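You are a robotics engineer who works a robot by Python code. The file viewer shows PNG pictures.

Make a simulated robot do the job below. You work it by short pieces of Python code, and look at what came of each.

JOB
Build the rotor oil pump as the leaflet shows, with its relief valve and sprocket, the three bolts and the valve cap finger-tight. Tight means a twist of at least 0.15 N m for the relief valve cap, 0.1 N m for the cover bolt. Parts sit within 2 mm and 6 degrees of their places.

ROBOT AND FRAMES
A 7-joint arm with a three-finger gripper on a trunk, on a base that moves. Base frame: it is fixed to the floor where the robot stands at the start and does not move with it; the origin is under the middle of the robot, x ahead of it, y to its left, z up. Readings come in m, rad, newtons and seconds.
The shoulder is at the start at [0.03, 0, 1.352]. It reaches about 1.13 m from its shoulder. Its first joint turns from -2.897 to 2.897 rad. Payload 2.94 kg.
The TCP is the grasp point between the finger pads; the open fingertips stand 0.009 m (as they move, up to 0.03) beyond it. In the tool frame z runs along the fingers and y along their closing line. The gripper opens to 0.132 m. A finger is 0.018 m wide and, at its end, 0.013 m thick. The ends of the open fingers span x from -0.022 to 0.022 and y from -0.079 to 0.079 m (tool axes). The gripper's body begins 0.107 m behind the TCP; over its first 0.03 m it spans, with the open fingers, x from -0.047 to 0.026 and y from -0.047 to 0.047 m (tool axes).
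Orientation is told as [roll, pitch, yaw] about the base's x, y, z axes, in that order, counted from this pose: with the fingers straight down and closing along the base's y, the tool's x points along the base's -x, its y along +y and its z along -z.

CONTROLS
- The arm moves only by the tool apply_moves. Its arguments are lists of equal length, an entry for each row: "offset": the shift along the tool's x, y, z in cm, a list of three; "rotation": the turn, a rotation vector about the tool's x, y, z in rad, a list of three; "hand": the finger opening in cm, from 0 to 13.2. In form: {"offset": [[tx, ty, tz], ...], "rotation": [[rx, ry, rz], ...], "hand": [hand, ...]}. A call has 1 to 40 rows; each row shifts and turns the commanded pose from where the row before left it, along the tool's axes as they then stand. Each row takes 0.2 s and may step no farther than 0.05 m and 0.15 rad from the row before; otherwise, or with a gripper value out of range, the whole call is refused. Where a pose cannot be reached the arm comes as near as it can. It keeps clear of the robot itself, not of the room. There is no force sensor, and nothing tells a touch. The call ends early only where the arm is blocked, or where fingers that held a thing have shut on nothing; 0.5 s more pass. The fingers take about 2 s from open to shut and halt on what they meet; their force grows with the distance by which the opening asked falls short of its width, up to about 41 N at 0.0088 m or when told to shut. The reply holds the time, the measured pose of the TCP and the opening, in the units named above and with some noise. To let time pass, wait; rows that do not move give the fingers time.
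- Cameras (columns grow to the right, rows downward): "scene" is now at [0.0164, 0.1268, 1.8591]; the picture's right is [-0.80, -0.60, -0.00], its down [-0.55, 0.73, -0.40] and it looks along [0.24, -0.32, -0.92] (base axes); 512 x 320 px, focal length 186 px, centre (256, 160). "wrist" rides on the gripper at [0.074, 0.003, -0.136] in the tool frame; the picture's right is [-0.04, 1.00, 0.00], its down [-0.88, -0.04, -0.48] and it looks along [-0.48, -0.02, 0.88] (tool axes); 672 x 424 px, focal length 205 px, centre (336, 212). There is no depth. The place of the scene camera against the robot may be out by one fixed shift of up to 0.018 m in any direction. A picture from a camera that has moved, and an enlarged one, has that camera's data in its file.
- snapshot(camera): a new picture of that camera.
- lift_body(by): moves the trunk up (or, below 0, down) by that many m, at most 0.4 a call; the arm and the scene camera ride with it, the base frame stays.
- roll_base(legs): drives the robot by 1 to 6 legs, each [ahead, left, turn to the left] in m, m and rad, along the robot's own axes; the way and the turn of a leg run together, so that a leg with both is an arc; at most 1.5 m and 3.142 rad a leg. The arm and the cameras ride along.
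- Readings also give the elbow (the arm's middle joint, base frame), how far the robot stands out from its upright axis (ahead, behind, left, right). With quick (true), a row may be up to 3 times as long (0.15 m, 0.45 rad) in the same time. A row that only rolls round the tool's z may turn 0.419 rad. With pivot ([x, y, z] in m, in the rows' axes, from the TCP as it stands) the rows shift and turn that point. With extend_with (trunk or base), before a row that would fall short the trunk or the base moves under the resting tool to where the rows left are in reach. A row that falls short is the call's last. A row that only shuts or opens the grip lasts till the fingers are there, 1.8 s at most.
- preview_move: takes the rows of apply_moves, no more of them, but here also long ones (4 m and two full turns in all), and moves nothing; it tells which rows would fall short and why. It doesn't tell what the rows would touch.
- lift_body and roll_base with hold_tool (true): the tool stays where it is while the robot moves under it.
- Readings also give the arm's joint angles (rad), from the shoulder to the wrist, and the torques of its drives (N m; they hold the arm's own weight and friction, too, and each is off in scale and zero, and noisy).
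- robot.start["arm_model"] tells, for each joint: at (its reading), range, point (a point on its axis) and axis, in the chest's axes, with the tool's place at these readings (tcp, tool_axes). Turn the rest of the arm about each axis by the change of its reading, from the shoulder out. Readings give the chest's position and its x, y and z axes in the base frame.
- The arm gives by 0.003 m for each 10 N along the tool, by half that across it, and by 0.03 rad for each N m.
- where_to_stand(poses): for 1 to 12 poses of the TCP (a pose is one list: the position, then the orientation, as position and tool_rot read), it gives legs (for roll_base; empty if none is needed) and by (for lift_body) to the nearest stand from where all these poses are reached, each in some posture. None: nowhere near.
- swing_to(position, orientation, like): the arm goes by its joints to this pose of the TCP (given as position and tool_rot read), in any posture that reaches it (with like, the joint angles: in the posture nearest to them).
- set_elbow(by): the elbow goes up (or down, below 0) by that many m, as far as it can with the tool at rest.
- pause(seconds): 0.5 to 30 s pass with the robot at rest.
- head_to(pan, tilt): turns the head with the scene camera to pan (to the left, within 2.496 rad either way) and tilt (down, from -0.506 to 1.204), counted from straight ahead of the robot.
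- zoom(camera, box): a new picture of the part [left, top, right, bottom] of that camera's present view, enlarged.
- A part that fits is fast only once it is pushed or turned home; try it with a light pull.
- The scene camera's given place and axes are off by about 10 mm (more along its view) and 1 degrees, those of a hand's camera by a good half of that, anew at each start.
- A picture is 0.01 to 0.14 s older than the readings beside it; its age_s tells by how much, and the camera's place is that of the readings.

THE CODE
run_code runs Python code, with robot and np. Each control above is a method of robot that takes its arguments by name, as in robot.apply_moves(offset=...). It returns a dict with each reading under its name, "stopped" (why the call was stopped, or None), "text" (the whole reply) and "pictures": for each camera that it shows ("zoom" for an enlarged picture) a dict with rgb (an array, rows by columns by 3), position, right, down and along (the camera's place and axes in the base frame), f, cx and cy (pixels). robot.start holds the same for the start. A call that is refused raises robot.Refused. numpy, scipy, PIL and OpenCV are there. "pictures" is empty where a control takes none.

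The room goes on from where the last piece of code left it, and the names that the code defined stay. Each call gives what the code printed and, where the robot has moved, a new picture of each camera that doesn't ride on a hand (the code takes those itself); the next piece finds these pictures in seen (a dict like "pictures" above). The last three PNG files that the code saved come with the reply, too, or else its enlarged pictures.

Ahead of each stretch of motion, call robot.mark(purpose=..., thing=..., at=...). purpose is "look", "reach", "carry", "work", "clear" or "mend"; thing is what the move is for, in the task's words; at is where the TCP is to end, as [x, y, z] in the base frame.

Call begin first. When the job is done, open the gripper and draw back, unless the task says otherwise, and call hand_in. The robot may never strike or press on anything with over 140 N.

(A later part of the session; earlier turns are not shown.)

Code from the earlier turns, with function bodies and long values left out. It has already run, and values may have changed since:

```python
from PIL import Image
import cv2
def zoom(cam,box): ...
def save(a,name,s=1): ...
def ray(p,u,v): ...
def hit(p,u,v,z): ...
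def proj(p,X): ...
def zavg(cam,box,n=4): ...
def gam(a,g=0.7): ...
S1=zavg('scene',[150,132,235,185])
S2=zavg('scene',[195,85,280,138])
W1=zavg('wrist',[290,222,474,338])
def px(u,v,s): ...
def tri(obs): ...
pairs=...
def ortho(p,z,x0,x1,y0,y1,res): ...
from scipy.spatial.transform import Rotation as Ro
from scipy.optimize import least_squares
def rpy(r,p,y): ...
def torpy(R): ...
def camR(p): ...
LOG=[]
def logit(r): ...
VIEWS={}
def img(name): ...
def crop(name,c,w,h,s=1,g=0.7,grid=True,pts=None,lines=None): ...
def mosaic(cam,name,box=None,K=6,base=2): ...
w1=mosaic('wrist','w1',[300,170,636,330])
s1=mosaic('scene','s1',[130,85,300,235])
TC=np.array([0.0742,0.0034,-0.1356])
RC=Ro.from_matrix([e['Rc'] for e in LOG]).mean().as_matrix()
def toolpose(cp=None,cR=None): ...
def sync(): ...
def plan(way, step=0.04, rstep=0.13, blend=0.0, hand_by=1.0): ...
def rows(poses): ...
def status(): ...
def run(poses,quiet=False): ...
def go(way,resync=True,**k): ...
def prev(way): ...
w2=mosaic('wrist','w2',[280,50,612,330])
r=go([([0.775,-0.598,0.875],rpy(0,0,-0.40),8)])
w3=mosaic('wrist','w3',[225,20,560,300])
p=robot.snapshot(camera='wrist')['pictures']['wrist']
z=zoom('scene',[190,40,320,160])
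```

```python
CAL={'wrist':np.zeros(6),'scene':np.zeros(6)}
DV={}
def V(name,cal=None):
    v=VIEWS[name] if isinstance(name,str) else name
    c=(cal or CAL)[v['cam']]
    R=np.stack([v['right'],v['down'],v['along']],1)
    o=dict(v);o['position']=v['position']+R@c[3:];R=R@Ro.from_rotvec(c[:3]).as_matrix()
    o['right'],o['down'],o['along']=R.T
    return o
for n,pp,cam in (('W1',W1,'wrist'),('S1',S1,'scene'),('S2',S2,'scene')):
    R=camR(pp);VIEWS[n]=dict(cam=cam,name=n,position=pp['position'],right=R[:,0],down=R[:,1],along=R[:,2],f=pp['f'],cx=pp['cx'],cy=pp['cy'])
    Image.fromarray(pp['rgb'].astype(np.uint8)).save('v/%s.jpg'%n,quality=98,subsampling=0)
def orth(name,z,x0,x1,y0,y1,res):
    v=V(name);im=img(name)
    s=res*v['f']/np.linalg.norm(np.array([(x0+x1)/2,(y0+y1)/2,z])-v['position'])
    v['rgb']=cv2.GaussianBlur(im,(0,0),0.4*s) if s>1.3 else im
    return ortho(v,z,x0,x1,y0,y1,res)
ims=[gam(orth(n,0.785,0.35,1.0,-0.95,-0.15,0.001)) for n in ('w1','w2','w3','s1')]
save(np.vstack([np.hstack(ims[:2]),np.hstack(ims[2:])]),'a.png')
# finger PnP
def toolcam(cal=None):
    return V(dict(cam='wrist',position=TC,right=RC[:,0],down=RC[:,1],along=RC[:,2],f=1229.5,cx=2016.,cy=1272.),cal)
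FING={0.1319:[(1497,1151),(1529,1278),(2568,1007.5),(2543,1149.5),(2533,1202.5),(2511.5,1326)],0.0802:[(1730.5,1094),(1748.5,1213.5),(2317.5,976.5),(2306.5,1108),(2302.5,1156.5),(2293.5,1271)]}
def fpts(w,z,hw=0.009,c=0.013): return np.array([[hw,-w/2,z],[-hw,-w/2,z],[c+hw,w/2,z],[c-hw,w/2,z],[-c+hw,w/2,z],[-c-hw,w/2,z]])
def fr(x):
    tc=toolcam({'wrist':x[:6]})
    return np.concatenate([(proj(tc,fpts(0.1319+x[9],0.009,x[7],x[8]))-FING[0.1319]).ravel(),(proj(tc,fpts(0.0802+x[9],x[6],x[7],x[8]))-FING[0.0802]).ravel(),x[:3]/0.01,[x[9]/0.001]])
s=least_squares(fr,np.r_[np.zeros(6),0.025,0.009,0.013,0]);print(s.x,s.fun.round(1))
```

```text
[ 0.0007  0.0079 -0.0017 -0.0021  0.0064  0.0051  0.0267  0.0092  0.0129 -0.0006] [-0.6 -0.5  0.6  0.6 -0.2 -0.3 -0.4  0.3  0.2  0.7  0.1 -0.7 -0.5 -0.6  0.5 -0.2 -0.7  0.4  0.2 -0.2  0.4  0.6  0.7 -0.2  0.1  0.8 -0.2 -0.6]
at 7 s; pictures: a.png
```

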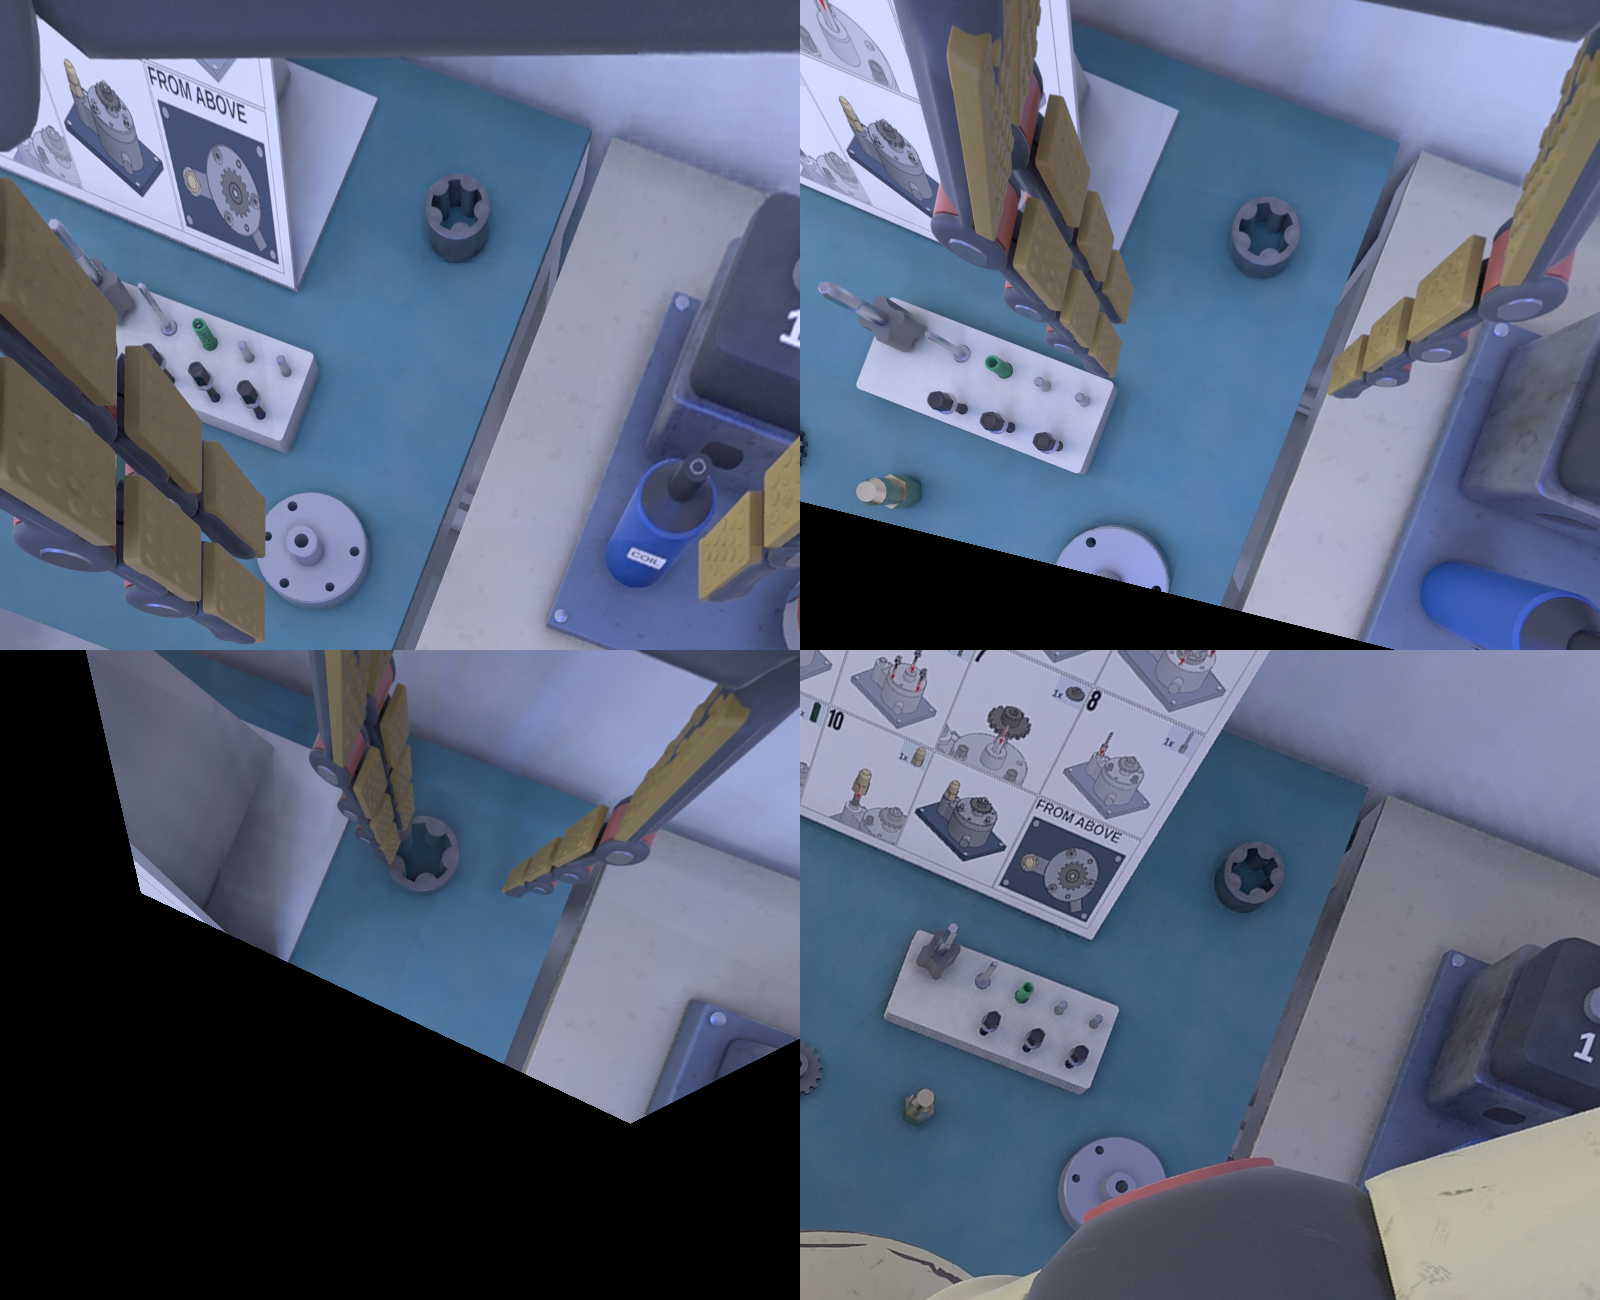

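```python
CAL['wrist']=s.x[:6].copy()
FE={}
def feats(name,z=0.79,reg=(0.35,1.0,-0.95,0.25),res=0.0004):
    o=orth(name,z,*reg,res);g=o.mean(2)
    m=(g>1).astype(np.uint8);m=cv2.erode(m,np.ones((21,21),np.uint8))
    g=np.log(np.clip(g,8,255));g=cv2.GaussianBlur(g,(0,0),1.0);g=g-cv2.GaussianBlur(g,(0,0),25)
    g8=np.clip(128+110*np.tanh(g*3),0,255).astype(np.uint8)
    k,d=cv2.SIFT_create(8000,contrastThreshold=0.015).detectAndCompute(g8,m)
    P=np.array([[reg[1]-q.pt[1]*res,reg[3]-q.pt[0]*res,z] for q in k])
    FE[name]=dict(P=P,uv=proj(V(name),P),d=d,size=np.array([q.size for q in k]),ang=np.array([q.angle for q in k]))
def rays(v,uv):
    uv=np.asarray(uv,float);d=v['along']+np.outer((uv[:,0]-v['cx'])/v['f'],v['right'])+np.outer((uv[:,1]-v['cy'])/v['f'],v['down'])
    return d/np.linalg.norm(d,axis=1)[:,None]
def tri2(va,ua,vb,ub):
    a=rays(va,ua);b=rays(vb,ub);w=vb['position']-va['position']
    n=np.cross(a,b);nn=(n*n).sum(1)
    ta=(np.cross(w,b)*n).sum(1)/nn;tb=(np.cross(w,a)*n).sum(1)/nn
    e=(n@w)/np.sqrt(nn)
    return (va['position']+a*ta[:,None]+vb['position']+b*tb[:,None])/2,e,ta,tb
MT={}
def match(a,b,tol=0.02):
    A,B=FE[a],FE[b]
    ms=cv2.BFMatcher().knnMatch(A['d'],B['d'],k=2)
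    ij=np.array([(m.queryIdx,m.trainIdx) for m,n in ms if m.distance<0.75*n.distance]).reshape(-1,2)
    if len(ij)==0: return 0
    i,j=ij.T
    X,e,ta,tb=tri2(V(a),A['uv'][i],V(b),B['uv'][j])
    ok=(abs(e)<tol)&(X[:,2]>0.74)&(X[:,2]<0.9)&(abs((A['ang'][i]-B['ang'][j]+180)%360-180)<12)&(abs(np.log(A['size'][i]/B['size'][j]))<0.3)&(A['size'][i]<25)
    if ok.sum()>3: MT[a,b]=(A['uv'][i[ok]],B['uv'][j[ok]])
    return ok.sum()
names=['W1','w1','w2','w3','S1','S2','s1']
for n in names: feats(n)
import itertools
for a,b in itertools.combinations(names,2):
    if np.linalg.norm(VIEWS[a]['position']-VIEWS[b]['position'])>0.03: print(a,b,match(a,b),end='; ')
def ba(verbose=True):
    def res(x):
        cal={'wrist':x[:6],'scene':x[10:16]};o=[fr(x[:10])/1.0,x[10:13]/0.02,x[13:16]/0.015]
        for (a,b),(ua,ub) in MT.items():
            va,vb=V(a,cal),V(b,cal);X,e,ta,tb=tri2(va,ua,vb,ub)
            o.append(e/np.sqrt((ta/va['f'])**2+(tb/vb['f'])**2)/0.7)
        return np.concatenate(o)
    s=least_squares(res,np.r_[CAL['wrist'],0.0267,0.0092,0.0129,0,CAL['scene']],loss='soft_l1',x_scale=0.001)
    s=least_squares(res,s.x,loss='cauchy',x_scale=0.001)
    CAL['wrist']=s.x[:6].copy();CAL['scene']=s.x[10:16].copy()
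    print('\n',s.x,'\nsd',np.sqrt(np.diag(np.linalg.inv(s.jac.T@s.jac))))
    if verbose:
      for (a,b),(ua,ub) in MT.items():
        X,e,ta,tb=tri2(V(a),ua,V(b),ub);print(a,b,len(e),'med e mm %.2f mad %.2f'%(np.median(e)*1e3,np.median(abs(e))*1e3),np.percentile(X[:,2],[10,25,50,75]))
ba()
```

```text
W1 w1 10; W1 w2 3; W1 w3 0; W1 S1 0; W1 S2 2; W1 s1 2; w1 w2 113; w1 w3 2; w1 S1 0; w1 S2 13; w1 s1 14; w2 w3 2; w2 S1 0; w2 S2 5; w2 s1 2; w3 S1 0; w3 S2 0; w3 s1 1; S1 s1 47; S2 s1 144; 
 [ 0.0017  0.0109 -0.001  -0.0027  0.0065  0.0051  0.0267  0.0092  0.0129 -0.0006  0.0033  0.0153 -0.0053  0.0112 -0.0099 -0.0003] 
sd [0.0003 0.0009 0.0009 0.0002 0.0001 0.0007 0.0003 0.0001 0.0001 0.0005 0.0035 0.0028 0.0014 0.0033 0.004  0.0045]
W1 w1 10 med e mm -0.01 mad 0.29 [0.8223 0.8328 0.8392 0.8424]
w1 w2 113 med e mm 0.00 mad 0.12 [0.8281 0.839  0.8682 0.8766]
w1 S2 13 med e mm -0.11 mad 0.14 [0.818  0.8183 0.8184 0.8337]
w1 s1 14 med e mm 0.03 mad 0.23 [0.8179 0.8185 0.8307 0.8335]
w2 S2 5 med e mm 0.99 mad 0.99 [0.7864 0.8336 0.838  0.8381]
S1 s1 47 med e mm 0.01 mad 0.35 [0.8213 0.8265 0.8415 0.859 ]
S2 s1 144 med e mm -0.01 mad 0.17 [0.8273 0.8421 0.8674 0.8926]
at 7 s; pictures: none, as the robot has not moved
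```

```python
def T(*obs): return tri([(V(n),u,v) for n,u,v in obs])
print('corner',*T(('w1',1867,1876),('w2',1720,1745),('s1',1428,571)))
print('wedge',*T(('w1',2227,1901),('w2',2303,1703)))
print('rotor old',*T(('w2',2000,1500),('w1',2090,1780),('s1',1421.5,665)))
def bp(name,z,reg,res,s1=1.5,s2=12):
    g=orth(name,z,*reg,res).mean(2);m=cv2.erode((g>1).astype(np.uint8),np.ones((41,41),np.uint8))
    g=np.log(np.clip(g,8,255));return (cv2.GaussianBlur(g,(0,0),s1)-cv2.GaussianBlur(g,(0,0),s2)).astype(np.float32),m
def pmatch(a,b,z,reg,res=0.0004,h=30,sr=20,thr=0.8,stp=40,tag=0,s1=1.5):
    A,ma=bp(a,z,reg,res,s1);B,mb=bp(b,z,reg,res,s1);Pa=[];Pb=[]
    for y in range(h+sr,A.shape[0]-h-sr,stp):
        for x in range(h+sr,A.shape[1]-h-sr,stp):
            if not(ma[y-h:y+h,x-h:x+h].all() and mb[y-h:y+h,x-h:x+h].all()): continue
            c=cv2.matchTemplate(B[y-h-sr:y+h+sr+1,x-h-sr:x+h+sr+1],A[y-h:y+h+1,x-h:x+h+1],cv2.TM_CCOEFF_NORMED)
            j,i=np.unravel_index(c.argmax(),c.shape)
            if c[j,i]<thr or min(i,j)<1 or max(i,j)>=2*sr: continue
            H=-np.array([[c[j,i+1]+c[j,i-1]-2*c[j,i],(c[j+1,i+1]+c[j-1,i-1]-c[j+1,i-1]-c[j-1,i+1])/4],[0,c[j+1,i]+c[j-1,i]-2*c[j,i]]]);H[1,0]=H[0,1]
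            ev=np.linalg.eigvalsh(H)
            if ev[0]<0.25*ev[1]: continue
            d=np.linalg.solve(H,[(c[j,i+1]-c[j,i-1])/2,(c[j+1,i]-c[j-1,i])/2])
            Pa.append([reg[1]-y*res,reg[3]-x*res,z]);Pb.append([reg[1]-(y+j-sr+d[1])*res,reg[3]-(x+i-sr+d[0])*res,z])
    if len(Pa)<3: print(a,b,'none');return
    ua,ub=proj(V(a),np.array(Pa)),proj(V(b),np.array(Pb))
    X,e,_,_=tri2(V(a),ua,V(b),ub);print(a,b,len(e),'e',np.percentile(e*1e3,[25,50,75]),'z',np.percentile(X[:,2],[25,50,75]))
    if (a,b) in MT: ua=np.vstack([MT[a,b][0],ua]);ub=np.vstack([MT[a,b][1],ub])
    MT[a,b]=(ua,ub)
for a,b in (('w1','w2'),('w2','w3'),('w1','w3'),('W1','w2'),('w2','s1'),('w3','s1')): pmatch(a,b,0.787,(0.35,0.95,-0.95,-0.1),s1=2.5,thr=0.75)
ba()
```

```text
corner [ 0.8287 -0.7281  0.8173] [0.0004 0.0006 0.001 ]
wedge [ 0.8531 -0.5298  0.8221] [0.0001 0.0001]
rotor old [ 0.7359 -0.6054  0.8349] [0.0008 0.0003 0.0006]
w1 w2 5 e [-2.6757 -1.7584 -1.074 ] z [0.781  0.7899 0.795 ]
w2 w3 none
w1 w3 none
W1 w2 none
w2 s1 13 e [0.3247 0.5915 0.7297] z [0.8151 0.8166 0.818 ]
w3 s1 none

 [ 0.0017  0.011  -0.0008 -0.0027  0.0065  0.0051  0.0268  0.0092  0.0129 -0.0006  0.0041  0.0149 -0.005   0.011  -0.0087  0.0003] 
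sd [0.0003 0.0008 0.0009 0.0002 0.0001 0.0007 0.0003 0.0001 0.0001 0.0005 0.0034 0.0027 0.0013 0.0032 0.0037 0.0044]
W1 w1 10 med e mm 0.03 mad 0.29 [0.8223 0.8328 0.8392 0.8425]
w1 w2 118 med e mm 0.00 mad 0.12 [0.819  0.8376 0.8638 0.8763]
w1 S2 13 med e mm -0.26 mad 0.26 [0.8171 0.8174 0.8175 0.8331]
w1 s1 14 med e mm 0.02 mad 0.23 [0.8169 0.8175 0.8297 0.8328]
w2 S2 5 med e mm 0.89 mad 0.89 [0.7864 0.8334 0.8371 0.8371]
S1 s1 47 med e mm -0.02 mad 0.37 [0.8212 0.8264 0.8415 0.8588]
S2 s1 144 med e mm -0.00 mad 0.16 [0.8276 0.8424 0.8678 0.8931]
w2 s1 13 med e mm 0.03 mad 0.20 [0.8148 0.8163 0.8168 0.8182]
at 7 s; pictures: none, as the robot has not moved
```

```python
MT.clear()
for n in names: feats(n,0.825)
for a,b in itertools.combinations(names,2):
    if np.linalg.norm(VIEWS[a]['position']-VIEWS[b]['position'])>0.03: match(a,b,0.004)
for a,b in (('w1','w2'),('w2','w3'),('w1','w3'),('W1','w2'),('w2','s1'),('w3','s1')): pmatch(a,b,0.817,(0.35,0.9,-0.95,-0.1),s1=2.5,thr=0.75,sr=12)
ba()
def circ(c,r,n=72,a0=0,a1=2*np.pi,R=np.eye(3)):
    a=np.linspace(a0,a1,n);return np.asarray(c)+np.stack([r*np.cos(a),r*np.sin(a),0*a],1)@R.T
def fitcirc(P):
    P=np.asarray(P)[:,:2];s=np.linalg.lstsq(np.c_[2*P,np.ones(len(P))],(P**2).sum(1),rcond=None)[0]
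    r=np.sqrt(s[2]+s[0]**2+s[1]**2);return s[:2],r,np.linalg.norm(P-s[:2],axis=1)-r
q=np.array([(123,590),(640,98),(580,1021),(200,830),(890,918),(300,236),(1000,252)])/2.5+[1940,860]
for z in (0.833,0.835,0.837): print(z,fitcirc([hit(V('w3'),*u,z) for u in q]),hit(V('s3'),1376,663,z))
# lobe corner top/bottom
t_=np.array((705,930))/2.5+[1940,860];b_=np.array((662,800))/2.5+[1940,860]
B=hit(V('w3'),*b_,0.817)
for z in (0.833,0.835,0.837):print(z,hit(V('w3'),*t_,z)-B)
print('leaf top right',*T(('s1',1269,513),('w3',3320,0)), tri([(V(dict(VIEWS['S1'],f=1123.0,cx=698.7,cy=602.7)),1256/3,28/3),(V('s1'),1269,513)]))
print('leaf bot right',*T(('S2',568/3,415/3),('s1',1375,787),('w1',2396,1664)))
```

```text
w1 w2 83 e [-0.2016 -0.0237  0.1762] z [0.8162 0.817  0.8176]
w2 w3 11 e [-0.078   0.0004  0.4684] z [0.8164 0.8173 0.8175]
w1 w3 20 e [0.3853 0.589  0.7008] z [0.8173 0.8175 0.8176]
W1 w2 45 e [0.1143 0.2489 0.3887] z [0.8169 0.8174 0.8176]
w2 s1 37 e [-0.1095  0.1128  0.2998] z [0.8161 0.8163 0.8173]
w3 s1 33 e [0.0898 0.3209 0.4953] z [0.8173 0.8176 0.8177]

 [ 0.0018  0.0105 -0.0018 -0.0026  0.0066  0.0054  0.0266  0.0091  0.0128 -0.0008  0.0028  0.0168 -0.0058  0.0086 -0.0099 -0.0015] 
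sd [0.0002 0.0006 0.0007 0.0001 0.0001 0.0007 0.0003 0.0001 0.0001 0.0005 0.0022 0.0021 0.001  0.0026 0.0024 0.0037]
W1 w1 14 med e mm -0.27 mad 0.38 [0.8217 0.8324 0.8385 0.8428]
W1 S2 5 med e mm 0.09 mad 0.09 [0.8164 0.8172 0.834  0.8375]
w1 w2 188 med e mm -0.08 mad 0.15 [0.8158 0.8168 0.8223 0.8704]
w1 S2 11 med e mm -0.14 mad 0.24 [0.8169 0.817  0.8172 0.8255]
w1 s1 9 med e mm -0.03 mad 0.31 [0.8166 0.8168 0.8237 0.8359]
w2 S2 16 med e mm -0.11 mad 0.16 [0.8171 0.8172 0.8173 0.8302]
w2 s1 48 med e mm 0.03 mad 0.20 [0.8151 0.8157 0.816  0.8189]
S1 s1 47 med e mm 0.06 mad 0.37 [0.8236 0.8257 0.8328 0.8485]
S2 s1 120 med e mm 0.01 mad 0.14 [0.8321 0.8395 0.8653 0.8839]
w2 w3 11 med e mm -0.05 mad 0.13 [0.8157 0.8162 0.8174 0.8176]
w1 w3 20 med e mm 0.42 mad 0.42 [0.817  0.8172 0.8174 0.8175]
W1 w2 45 med e mm 0.11 mad 0.18 [0.8161 0.8163 0.8168 0.8174]
w3 s1 33 med e mm 0.13 mad 0.21 [0.8171 0.8174 0.8176 0.8177]
0.833 (array([ 0.7841, -0.5741]), np.float64(0.029478832225992627), array([ 0.0002,  0.0001, -0.    ,  0.    , -0.0001, -0.0003,  0.0002])) [ 0.7824 -0.5751  0.833 ]
0.835 (array([ 0.7833, -0.5741]), np.float64(0.02914560057119845), array([ 0.0002,  0.0001, -0.    ,  0.    , -0.0001, -0.0003,  0.0002])) [ 0.7812 -0.574   0.835 ]
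0.837 (array([ 0.7825, -0.574 ]), np.float64(0.028812368916371237), array([ 0.0002,  0.0001, -0.    ,  0.    , -0.0001, -0.0003,  0.0002])) [ 0.78   -0.5729  0.837 ]
0.833 [ 0.0021 -0.0003  0.016 ]
0.835 [ 0.001  -0.0002  0.018 ]
0.837 [-0.0001 -0.0001  0.02  ]
leaf top right [ 0.7686 -0.5474  1.0465] [0.0696 0.0696] (array([ 0.8187, -0.5128,  1.0812]), array([0.0002, 0.0002]))
leaf bot right [ 0.6803 -0.455   0.8197] [0.0007 0.0006 0.0011]
at 7 s; pictures: none, as the robot has not moved
```

```python
s3b=mosaic('scene','s3b',[195,35,280,135])
p,R=toolpose()
L=[proj(V('s3b'),circ(p+[0,0,h],0.06)) for h in (0.107,0.15,0.2,0.268)]
save(crop('s3b',(1420,520),420,480,2.5,lines=L),'a.png')
tc=toolcam()
for uv in ((300,708),(1090,695),(130,848),(1300,848),(460,660),(910,648)):
    d=ray(tc,uv[0]*3,uv[1]*3);print(uv,tc['position']+d*(0.026-tc['position'][0])/d[0])
print(tc['position'])
```

```text
(300, 708) [ 0.026  -0.0356 -0.1126]
(1090, 695) [ 0.026   0.0364 -0.1136]
(130, 848) [ 0.026  -0.0407 -0.122 ]
(1300, 848) [ 0.026   0.0415 -0.1235]
(460, 660) [ 0.026  -0.0224 -0.1085]
(910, 648) [ 0.026   0.0229 -0.1087]
[ 0.066   0.0004 -0.134 ]
at 7 s; pictures: a.png
```

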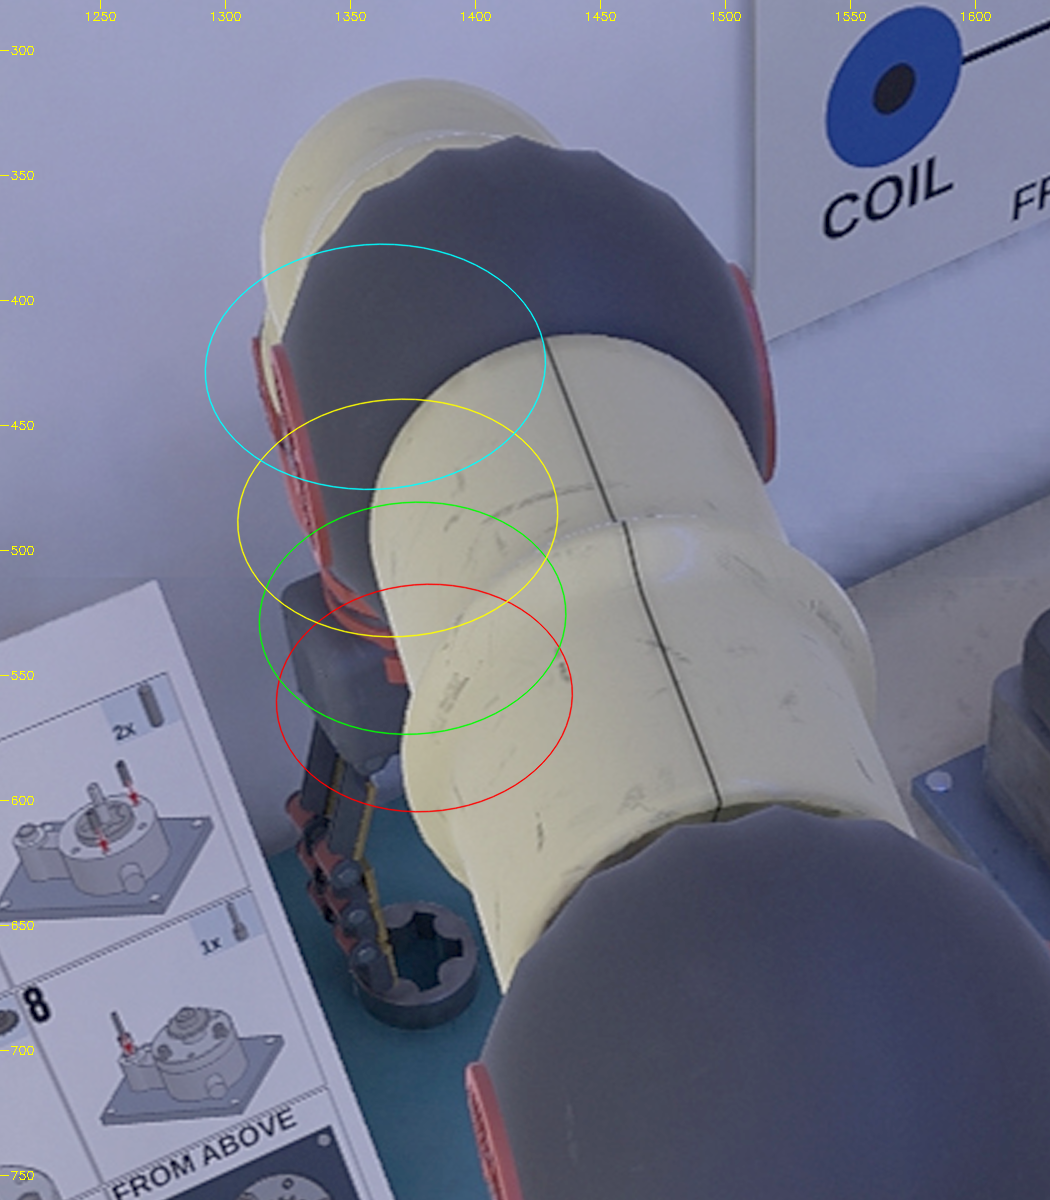

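```python
ZT=0.817
def tipz(w): return 0.030-0.061+np.sqrt(0.061**2-(w/2-0.02)**2)
robot.mark(purpose='reach',thing='outer rotor',at=[0.7827,-0.574,0.858])
r=go([([0.7827,-0.574,0.874],rpy(0,0,-0.40),7.5,0.015),([0.7827,-0.574,0.858],None,7.5,0.008)])
w4=mosaic('wrist','w4',[225,120,448,260])
v=V('w4')
save(crop('w4',(2016,1150),1000,700,1.3,g=0.55,lines=[proj(v,circ([0.7827,-0.574,0.837],0.0288))]),'a.png')
```

```text
t 8.8 p [ 0.7806 -0.5724  0.8586] rpy [ 0.0001 -0.0025 -0.4053] w 0.0747 | err mm [-2.14  1.59  0.59] mrad [-0.9 -2.3 -5.3] | tq [0.01, -27.6, -34.1, -8.59, 0.33, 0.02, -0.14]
at 9 s; pictures: scene, a.png
```

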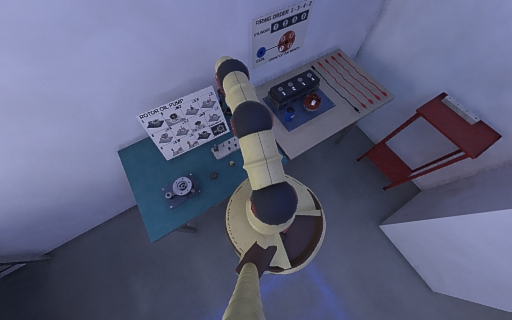

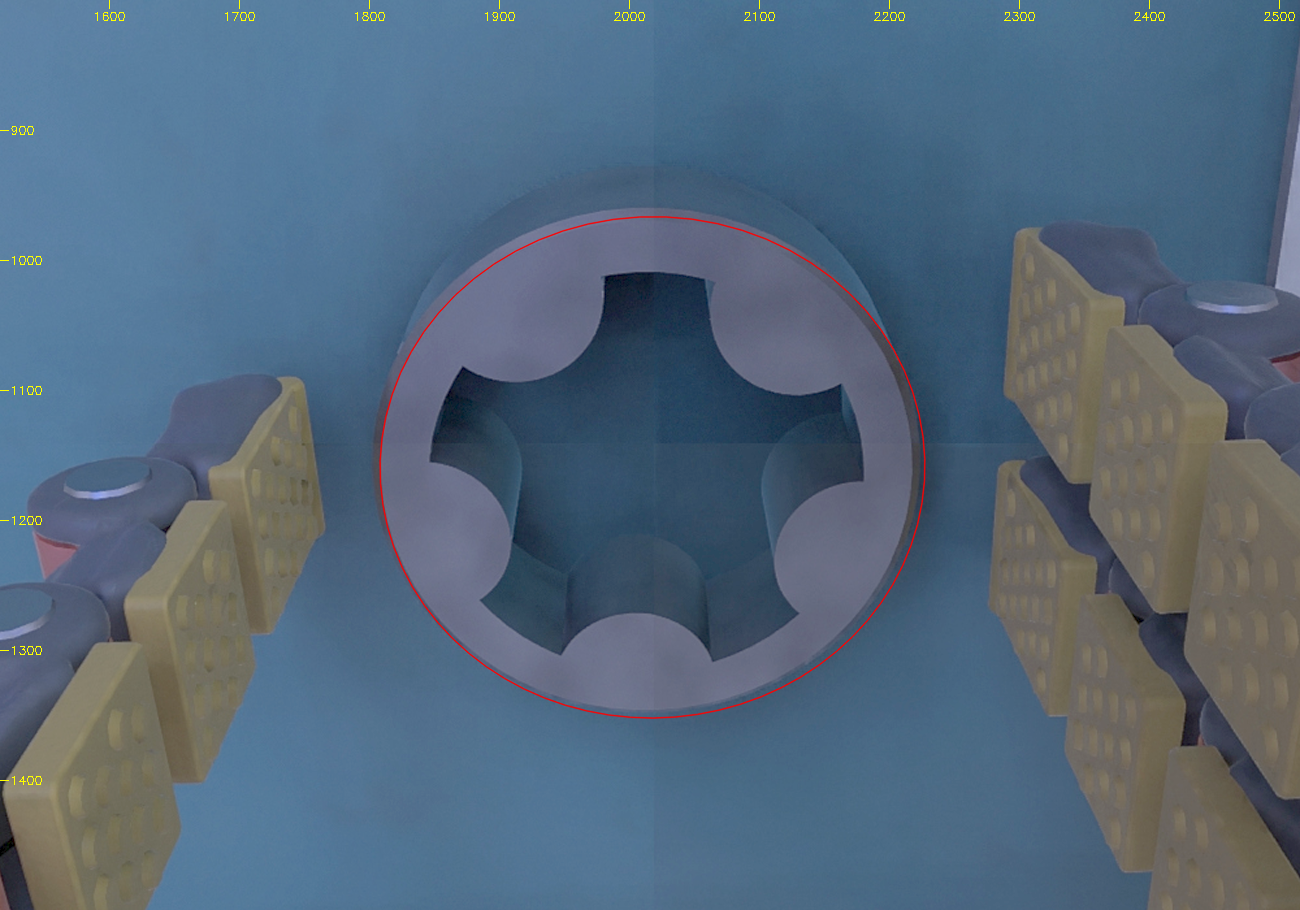

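```python
from scipy.ndimage import map_coordinates
def findedges(name,uv,nrm,sr,pol=0,sm=1.0,tw=2):
    im=img(name);t=np.arange(-sr-3,sr+3.01,0.5);tg=np.stack([-nrm[:,1],nrm[:,0]],1)
    prof=0
    for k in range(-tw,tw+1):
        P=(uv[:,None]+nrm[:,None]*t[None,:,None]+tg[:,None]*k*0.7-0.5).astype(np.float32)
        prof=prof+cv2.remap(im,P[...,0],P[...,1],cv2.INTER_LINEAR).astype(float)
    prof=np.sqrt(prof/(2*tw+1))*16
    from scipy.ndimage import gaussian_filter1d
    g=gaussian_filter1d(prof,sm*2,axis=1,order=1)*2
    m=np.linalg.norm(g,axis=2) if pol==0 else pol*g.sum(2)/1.73
    mm=m*np.exp(-0.5*(t/(1.3*sr))**2);mm[:,:5]=0;mm[:,-5:]=0
    i=np.clip(mm.argmax(1),1,len(t)-2);k=np.arange(len(uv))
    for _ in range(3):
        i=np.clip(i+(m[k,i+1]>m[k,i])-(m[k,i-1]>m[k,i]).astype(int),1,len(t)-2)
    a,b,c=m[k,i-1],m[k,i],m[k,i+1];d=np.clip(0.5*(a-c)/np.minimum(a-2*b+c,-1e-9),-1,1)
    return uv+nrm*(t[i]+0.5*d)[:,None],b
def efit(model,x0,names,srs=(10,5,3),thr=2.0,prior=None,vf=None,mask=None,verbose=True):
    # model(x,view)-> list of (points Nx3, polarity)
    x=np.array(x0,float);vf=vf or V
    vs={n:vf(n) for n in names}
    for sr in srs:
        data=[]
        for n in names:
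            E=[];N=[];Wt=[]
            for P,pol in model(x,vs[n]):
                uv=proj(vs[n],P);tg=np.gradient(uv,axis=0);tg/=np.linalg.norm(tg,axis=1)[:,None]+1e-12
                nr=np.stack([-tg[:,1],tg[:,0]],1)
                e,st=findedges(n,uv,nr,sr,pol);ok=(st>thr)&(uv[:,0]>5)&(uv[:,1]>5)
                if mask is not None: ok&=mask(n,uv)
                E.append(e);N.append(nr);Wt.append(ok)
            data.append((n,np.vstack(E),np.vstack(N),np.concatenate(Wt)))
        def res(x):
            o=[((proj(vs[n],np.vstack([c[0] for c in model(x,vs[n])]))-E)*N).sum(1)[w] for n,E,N,w in data]
            if prior is not None: o.append(prior(x))
            return np.concatenate(o)
        s=least_squares(res,x,loss='cauchy',f_scale=max(0.5,sr/5),x_scale=0.001);x=s.x
    if verbose: print('fit',np.round(x,5),'n',len(s.fun),'med px %.2f'%np.median(abs(s.fun)),'in %.2f'%np.mean(abs(s.fun)<1))
    return x
def show(model,x,name,s=2,pad=60,g=0.6,vf=None,extra=(),size=None):
    v=(vf or V)(name);L=[proj(v,c[0]) for c in model(x,v)]+[proj(v,c) for c in extra];A=np.vstack(L);lo,hi=A.min(0)-pad,A.max(0)+pad
    w,h=size or (int(hi[0]-lo[0]),int(hi[1]-lo[1]))
    return crop(name,(lo+hi)/2,w,h,s,g=g,lines=L)
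def m_outer(x,v):
    c=x[:3];a,Rr,Rl,rl=x[3:7];o=[]
    R=Ro.from_rotvec([x[7],x[8],0]).as_matrix() if len(x)>7 else np.eye(3)
    for k in range(5):
        t=a+k*2*np.pi/5
        o.append((circ([Rl*np.cos(t),Rl*np.sin(t),0],rl,24,t+np.pi-1.0,t+np.pi+1.0)@R.T+c,0))
        o.append((circ([0,0,0],Rr,10,t+np.pi/5-0.19,t+np.pi/5+0.19)@R.T+c,0))
    return o
np.set_printoptions(precision=5)
x0=[0.7823,-0.574,0.837,-0.45,0.0235,0.0258,0.0125]
xo4=efit(m_outer,x0,['w4'],srs=(15,8,4,3),prior=lambda x:[(x[2]-0.837)/1e-5])
xo3=efit(m_outer,xo4,['w3'],prior=lambda x:[(x[2]-0.837)/1e-5],mask=lambda n,uv:uv[:,0]<2295)
save(show(m_outer,xo4,'w4'),'a.png')
for e in LOG: print(e['tc'],Ro.from_matrix(e['Rc']).as_rotvec(),e['joint angles'])
```

```text
fit [ 0.78213 -0.57443  0.837   -0.50348  0.02298  0.02427  0.00874] n 144 med px 0.12 in 0.85
fit [ 0.78303 -0.57412  0.837   -0.49431  0.02299  0.02459  0.0091 ] n 150 med px 0.08 in 0.98
[ 0.07433  0.00372 -0.13462] [-0.38238 -0.39996  1.57967] [1.337, 0.19, 0.588, 1.733, 0.0, 0.63, -1.337]
[ 0.07413  0.00342 -0.13552] [-0.38095 -0.39915  1.57894] [1.337, 0.188, 0.588, 1.733, -0.002, 0.63, -1.337]
[ 0.07399  0.00308 -0.13577] [-0.38218 -0.3966   1.57581] [0.808, 0.576, 0.607, 1.419, 0.005, 0.541, -0.611]
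[ 0.0755   0.00404 -0.13654] [-0.38318 -0.39795  1.5774 ] [0.654, 1.173, 0.356, 0.812, 0.0, 0.792, -0.257]
[ 0.07606  0.00312 -0.13598] [-0.38331 -0.39999  1.57649] [0.623, 1.18, 0.372, 0.822, 0.0, 0.759, -0.218]
at 9 s; pictures: a.png
```

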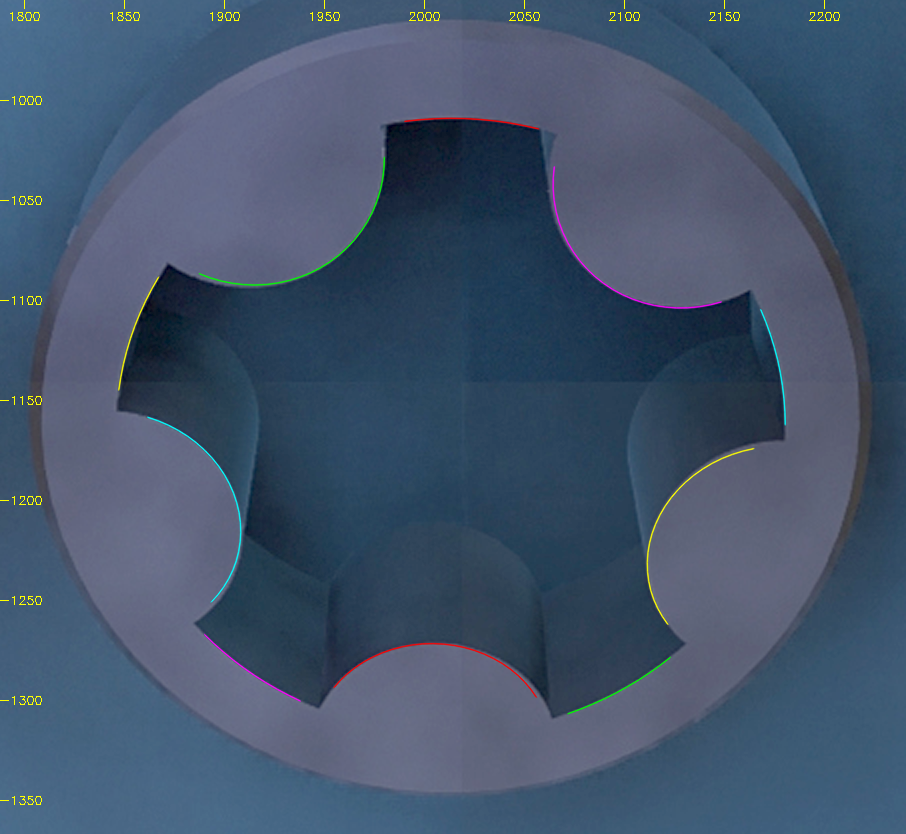

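```python
robot.mark(purpose='reach',thing='outer rotor',at=[0.7821,-0.5744,0.858])
r=go([([0.7821,-0.5744,0.858],None,6.6),([0.7821,-0.5744,0.858],None,5.1)])
w5=mosaic('wrist','w5',[225,120,448,260],base=1)
xo5=efit(m_outer,np.r_[xo4[:4],xo3[4:]],['w5'],srs=(15,8,4,3),prior=lambda x:[(x[2]-0.837)/1e-5])
save(show(m_outer,xo5,'w5',s=1.5,size=(900,700)),'a.png');print(r['text'])
```

```text
t 10.4 p [ 0.78329 -0.57382  0.8576 ] rpy [-0.00143  0.00004 -0.40473] w 0.0574 | err mm [ 1.19  0.58 -0.4 ] mrad [-0.4  2.9  0.6] | tq [-1.43, -27.7, -32.86, -7.91, 0.1, -0.17, -0.02] 
fit [ 0.7842  -0.57403  0.837   -0.49536  0.02287  0.02451  0.00909] n 171 med px 0.08 in 0.98
clock: 10.4
position: [0.7828, -0.5758, 0.8571]
tool_rot: [-0.002, 0.0, -0.406]
width: 0.0574
joint angles: [0.625, 1.19, 0.365, 0.812, 0.0, 0.77, -0.218]
joint torques: [-1.43, -27.7, -32.86, -7.91, 0.1, -0.17, -0.02]
elbow: [0.5189, -0.3871, 1.3957]
joints allow a turn about the tool's z of: [3.142, -2.793]
trunk travel left (down, up): [-0.416, 0.124]
robot x, y, heading: [0.1385, -0.1347, 0.004]
stands out: [0.712, 0.287, 0.27, 0.506]
chest position: [0.1452, -0.1357, 1.3504]
chest axes: [[1.0, -0.0002, -0.0058], [0.0002, 1.0, 0.003], [0.0058, -0.003, 1.0]]
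head pan, tilt: [-0.923, 1.155]
at 10 s; pictures: scene, a.png
```

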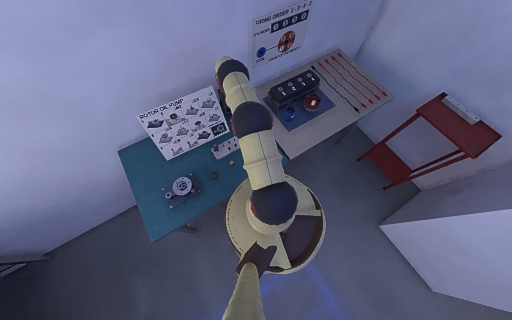

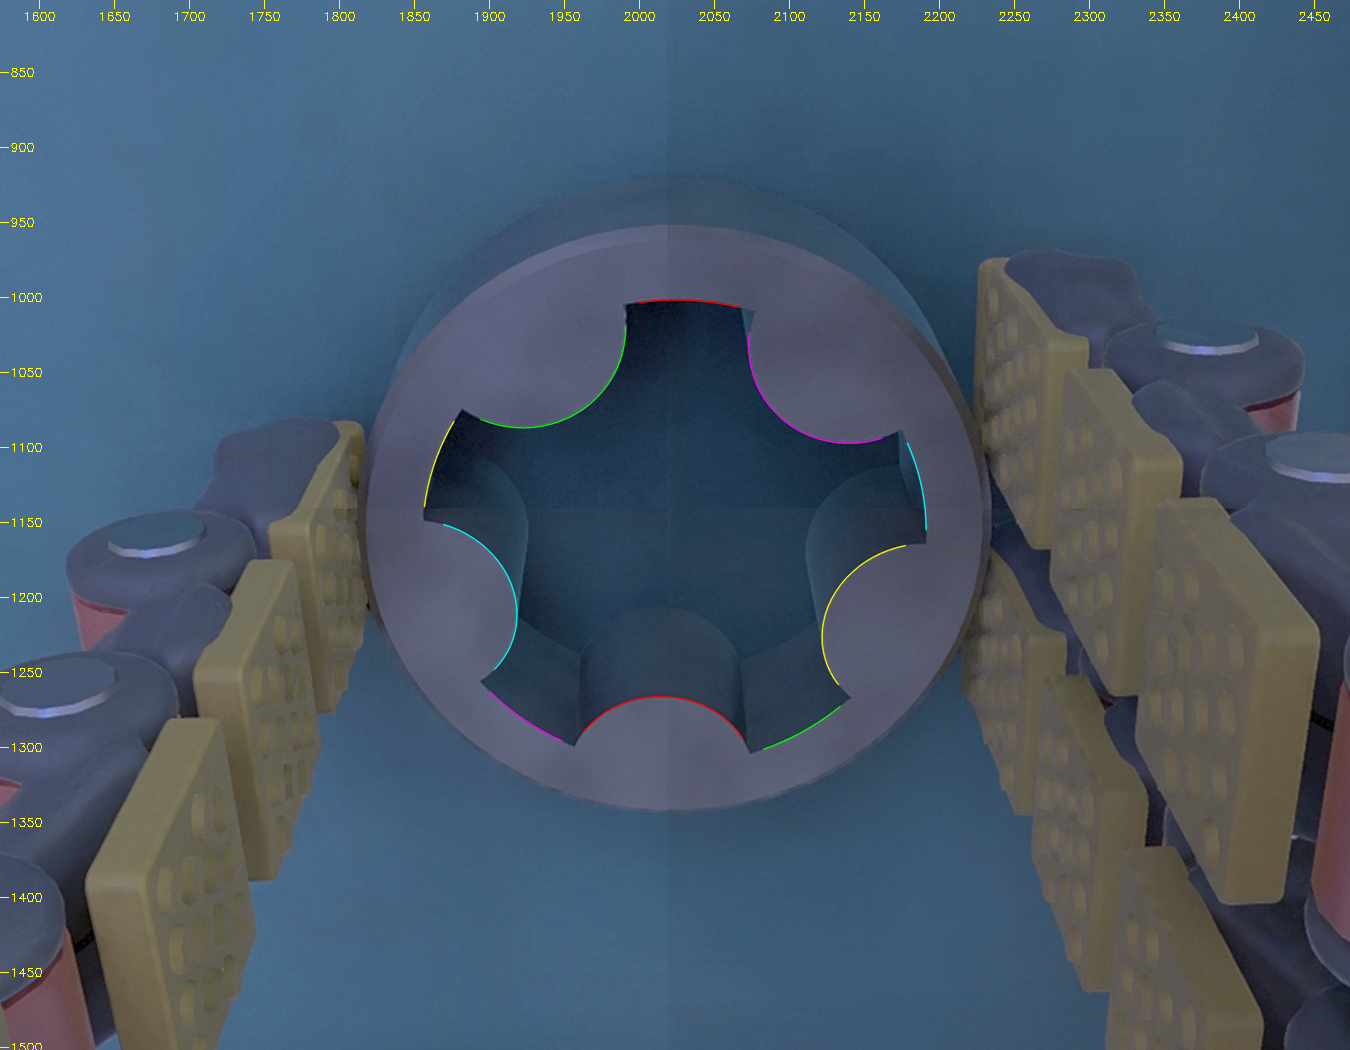

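```python
np.set_printoptions(precision=4)
PT={}
for k,(a,b) in pairs.items():
    X,e=T(('S2',a[0]/3,a[1]/3),('W1',b[0]/2,b[1]/2));PT[k]=X;print(k,X,e)
print('spk',*T(('S1',1106/3,253/3),('W1',1195/2,436/2)))
print('shaft',*T(('S2',308/3,600/3),('w1',2820,1735),('s1',1285,869)))
save(crop('w1',(3510,1620),400,300,3),'a.png')
# leaflet rectified from s1
src=np.float32([[813,696],[1269,513],[1375,787],[1004,962]])-0.5
Hm=cv2.getPerspectiveTransform(src,np.float32([[0,0],[1680,0],[1680,1188],[0,1188]]))
save(gam(cv2.warpPerspective(img('s1'),Hm,(1680,1188),flags=cv2.INTER_LANCZOS4)),'b.png')
```

```text
c1 [ 0.4323 -0.5151  0.8327] [0.0003 0.0003]
c2 [ 0.4002 -0.4927  0.8332] [0.0001 0.0001]
c3 [ 0.4039 -0.4517  0.8324] [0.0001 0.0001]
c4 [ 0.446  -0.4363  0.8322] [0.0002 0.0002]
c5 [ 0.4727 -0.4589  0.8328] [0.0002 0.0002]
hub [ 0.4339 -0.4731  0.8483] [0.0002 0.0002]
r1 [ 0.5324 -0.4484  0.8326] [0.0005 0.0005]
r2 [ 0.6086 -0.4767  0.8323] [0.0001 0.0001]
r3 [ 0.6046 -0.2559  0.8323] [0.0004 0.0004]
r3b [ 0.6051 -0.2553  0.8157] [0.0001 0.0001]
cap [ 0.5145 -0.2858  0.8531] [0.0002 0.0002]
b1 [ 0.5548 -0.4297  0.86  ] [0. 0.]
b2 [ 0.5709 -0.3886  0.86  ] [0.0001 0.0001]
b3 [ 0.5861 -0.3474  0.8597] [0.0002 0.0002]
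d1 [ 0.5931 -0.4524  0.8452] [0.0002 0.0002]
d2 [ 0.6064 -0.4191  0.8442] [0. 0.]
spr [ 0.6199 -0.3833  0.849 ] [0.0002 0.0002]
pl [ 0.6335 -0.3461  0.8679] [0. 0.]
spk [ 0.5558 -0.167   0.8306] [0.0003 0.0003]
shaft [ 0.6524 -0.2989  0.893 ] [0.0006 0.0005 0.0002]
at 10 s; pictures: a.png, b.png
```

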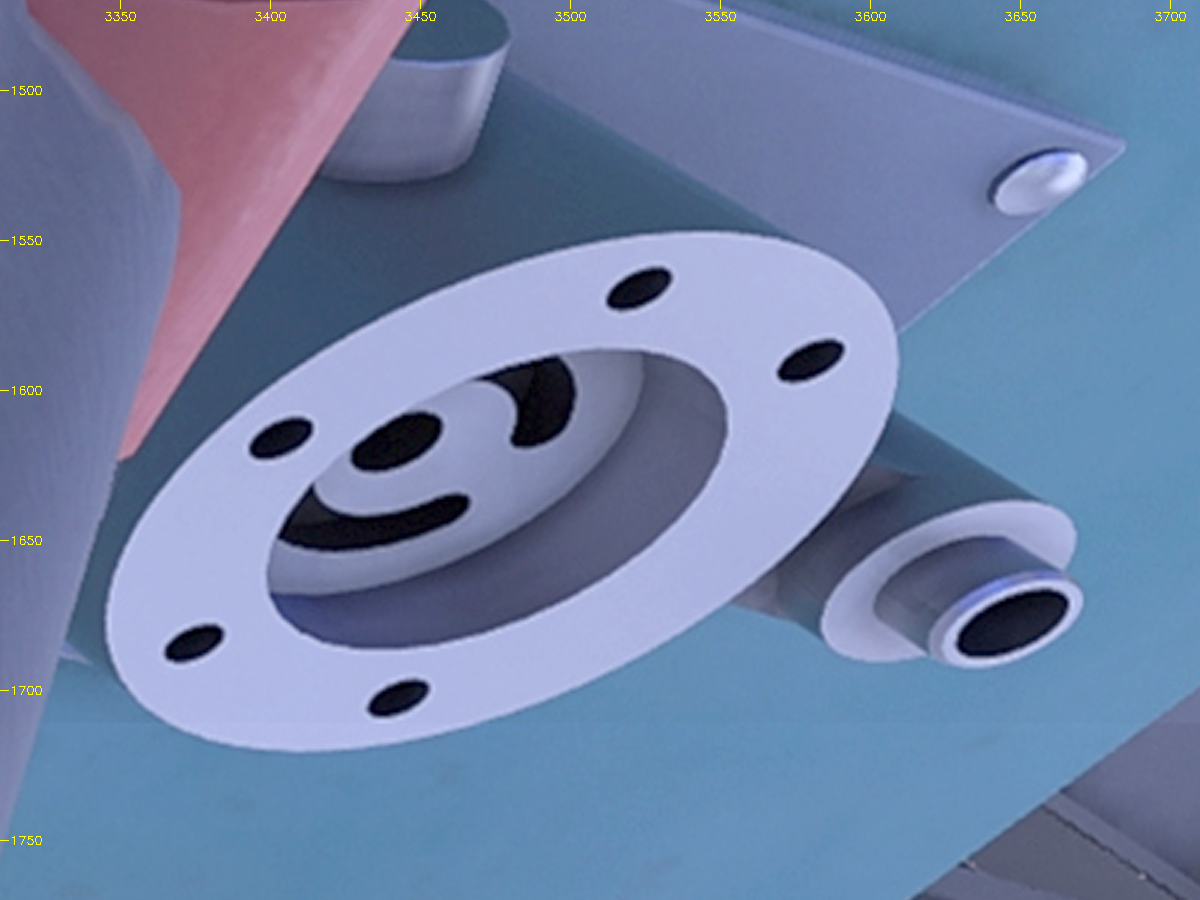

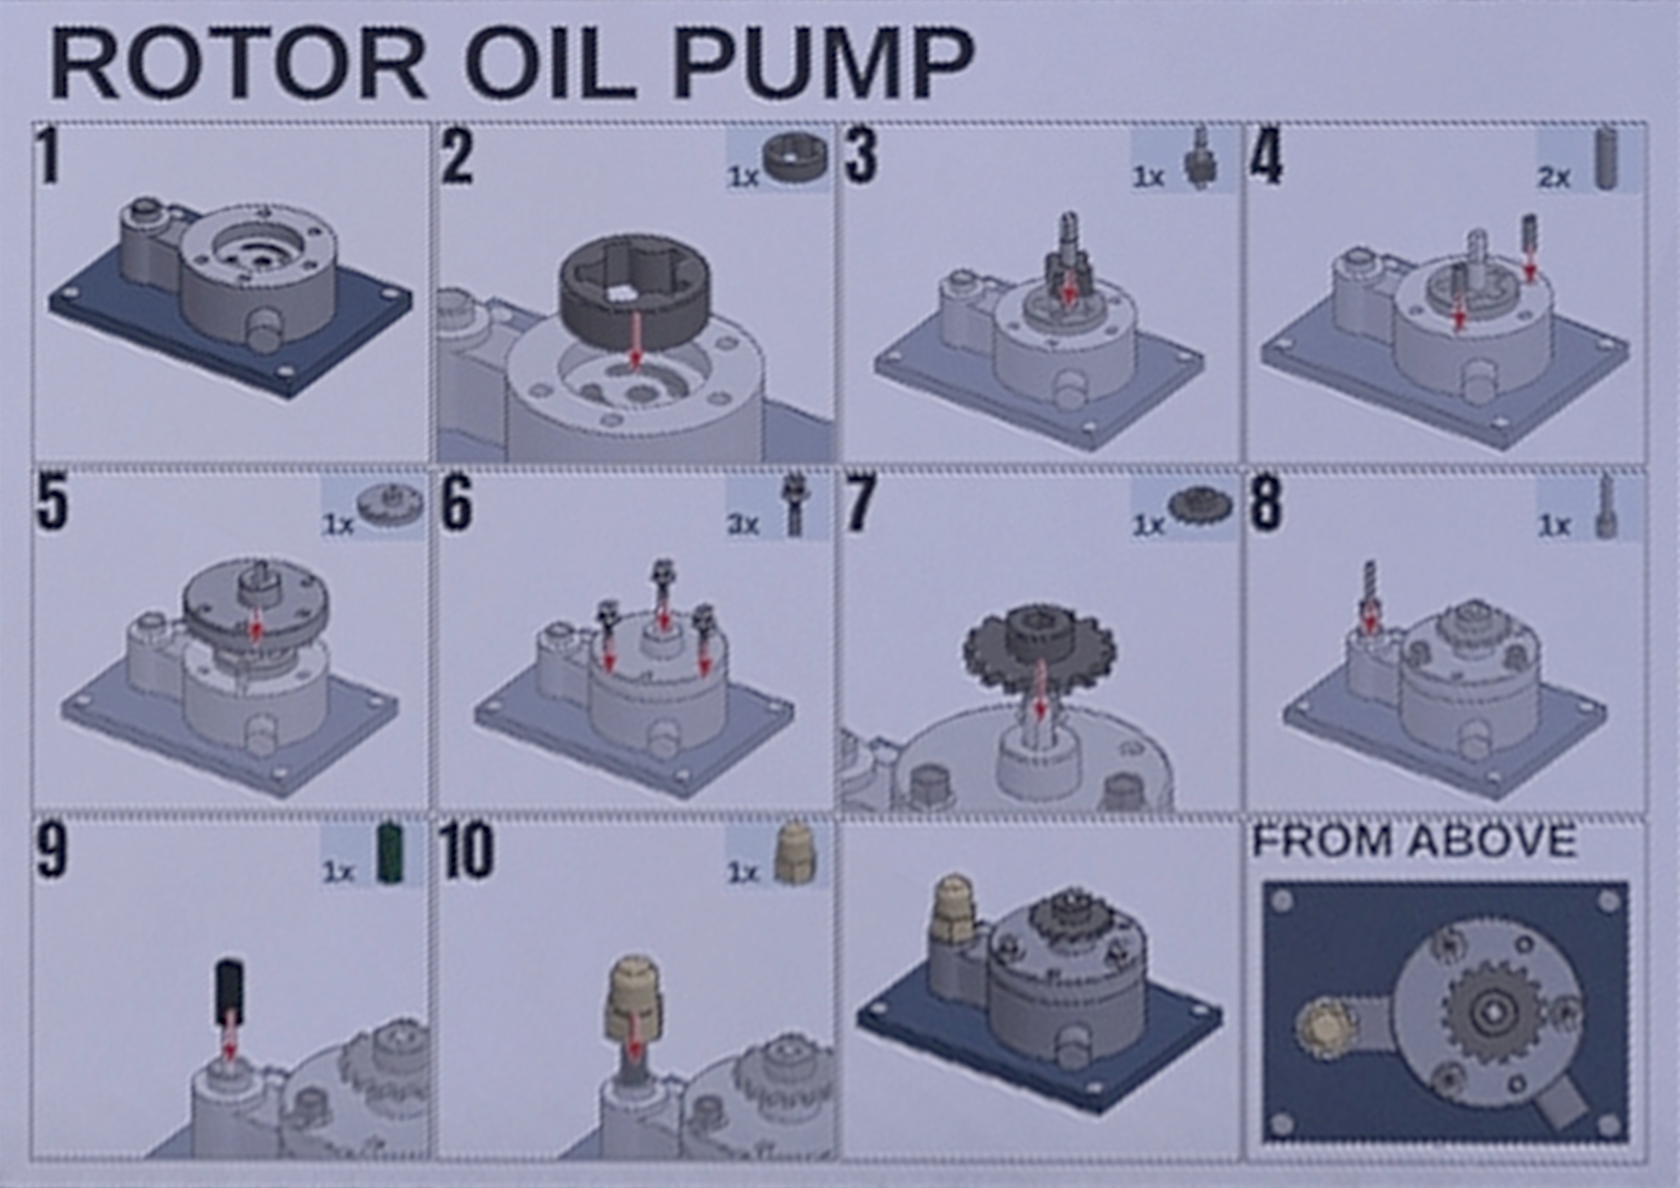

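```python
hw={'b0':(194,643),'dA':(399,698),'b120':None,'b240':(639,289),'dB':(281,438),'x':(811,360),'valve':(1013,622),'shaft':(396,440)}
hs={'b0':(1133,1092),'dA':(1095.5,1072),'b120':(1056,1094),'b240':(1085,1158),'dB':(1123,1140),'valve':(1005,1168),'shaft':(1099,1115.5)}
for k,u in hs.items():
    best=min([(T(('s1',*u),('w1',3310+w[0]/3,1470+w[1]/3))+(kk,)) for kk,w in hw.items() if w],key=lambda t:t[1][0]+0.05*abs(t[0][2]-0.87))
    print(k,best)
```

```text
b0 (array([ 0.6176, -0.0479,  0.8703]), array([0.0002, 0.0002]), 'dB')
dA (array([ 0.6585, -0.0406,  0.8704]), array([0.0004, 0.0004]), 'b0')
b120 (array([ 0.6717, -0.004 ,  0.8703]), array([0.0005, 0.0005]), 'dA')
b240 (array([0.6075, 0.0217, 0.8694]), array([0.0006, 0.0006]), 'x')
dB (array([ 0.5926, -0.0105,  0.8697]), array([0.0004, 0.0004]), 'b240')
valve (array([0.6544, 0.0704, 0.8753]), array([0.0006, 0.0006]), 'valve')
shaft (array([ 0.6311, -0.0133,  0.8589]), array([0.0006, 0.0006]), 'shaft')
at 10 s; pictures: none, as the robot has not moved
```

```python
def pol2(r,a): return np.array([r*np.cos(a),r*np.sin(a),0])
def m_house_full(x,v):
    c=x[:3];a=x[3];Ro_,Rp,Rb,rb,Rd,aA,aB,rd=x[4:12];vx,vy,vz,vr=x[12:16];e,zf,rs=x[16:19]
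    o=[(circ(c,Ro_,90),1),(circ(c,Rp,60),-1)]
    for k in range(3): o.append((circ(c+pol2(Rb,a+k*2*np.pi/3),rb,24),-1))
    for t in (aA,aB): o.append((circ(c+pol2(Rd,a+t),rd,24),-1))
    o.append((circ(c+pol2(vx,a)+pol2(vy,a+np.pi/2)+[0,0,vz],vr,30),-1))
    o.append((circ(c+pol2(e,a)+[0,0,zf],rs,30),-1))
    return o
HX=np.array([0.6323,-0.0101,0.870,-1.94,0.051,0.0295,0.040,0.004,0.040,1.08,-1.2,0.004,-0.083,-0.008,0.0053,0.007,0.0035,-0.012,0.0055])
HX=efit(m_house_full,HX,['w1','s1','s3','S1'],srs=(4,3,2))
save(np.hstack([show(m_house_full,HX,n,s=2.5,size=(340,260)) for n in ('w1','s1')]),'a.png')
Lf=cv2.warpPerspective(img('s1'),Hm,(1680,1188),flags=cv2.INTER_LANCZOS4).astype(np.float32)
acc=[Lf[200:470,440:840]]
for n in ('s3',):
    L2=cv2.warpPerspective(img(n),Hm,(1680,1188),flags=cv2.INTER_LANCZOS4).astype(np.float32)
    M=np.float32([[1,0,448],[0,1,205]]);_,M=cv2.findTransformECC(acc[0].mean(2),L2.mean(2),M,cv2.MOTION_AFFINE)
    acc.append(cv2.warpAffine(L2,M,(400,270),flags=cv2.INTER_CUBIC|cv2.WARP_INVERSE_MAP))
A=np.mean(acc,0)[20:150,100:290]
save(gam(cv2.resize(A,None,fx=5,fy=8.5,interpolation=cv2.INTER_CUBIC)*2.5,0.9),'b.png')
```

```text
fit [ 0.6323 -0.0099  0.8694 -1.9303  0.0538  0.025   0.0401 -0.0007  0.04    1.0863 -1.1947 -0.0008 -0.0826 -0.0076  0.0059  0.009   0.0049 -0.0115
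  0.0111] n 812 med px 0.63 in 0.63
at 10 s; pictures: a.png, b.png
```

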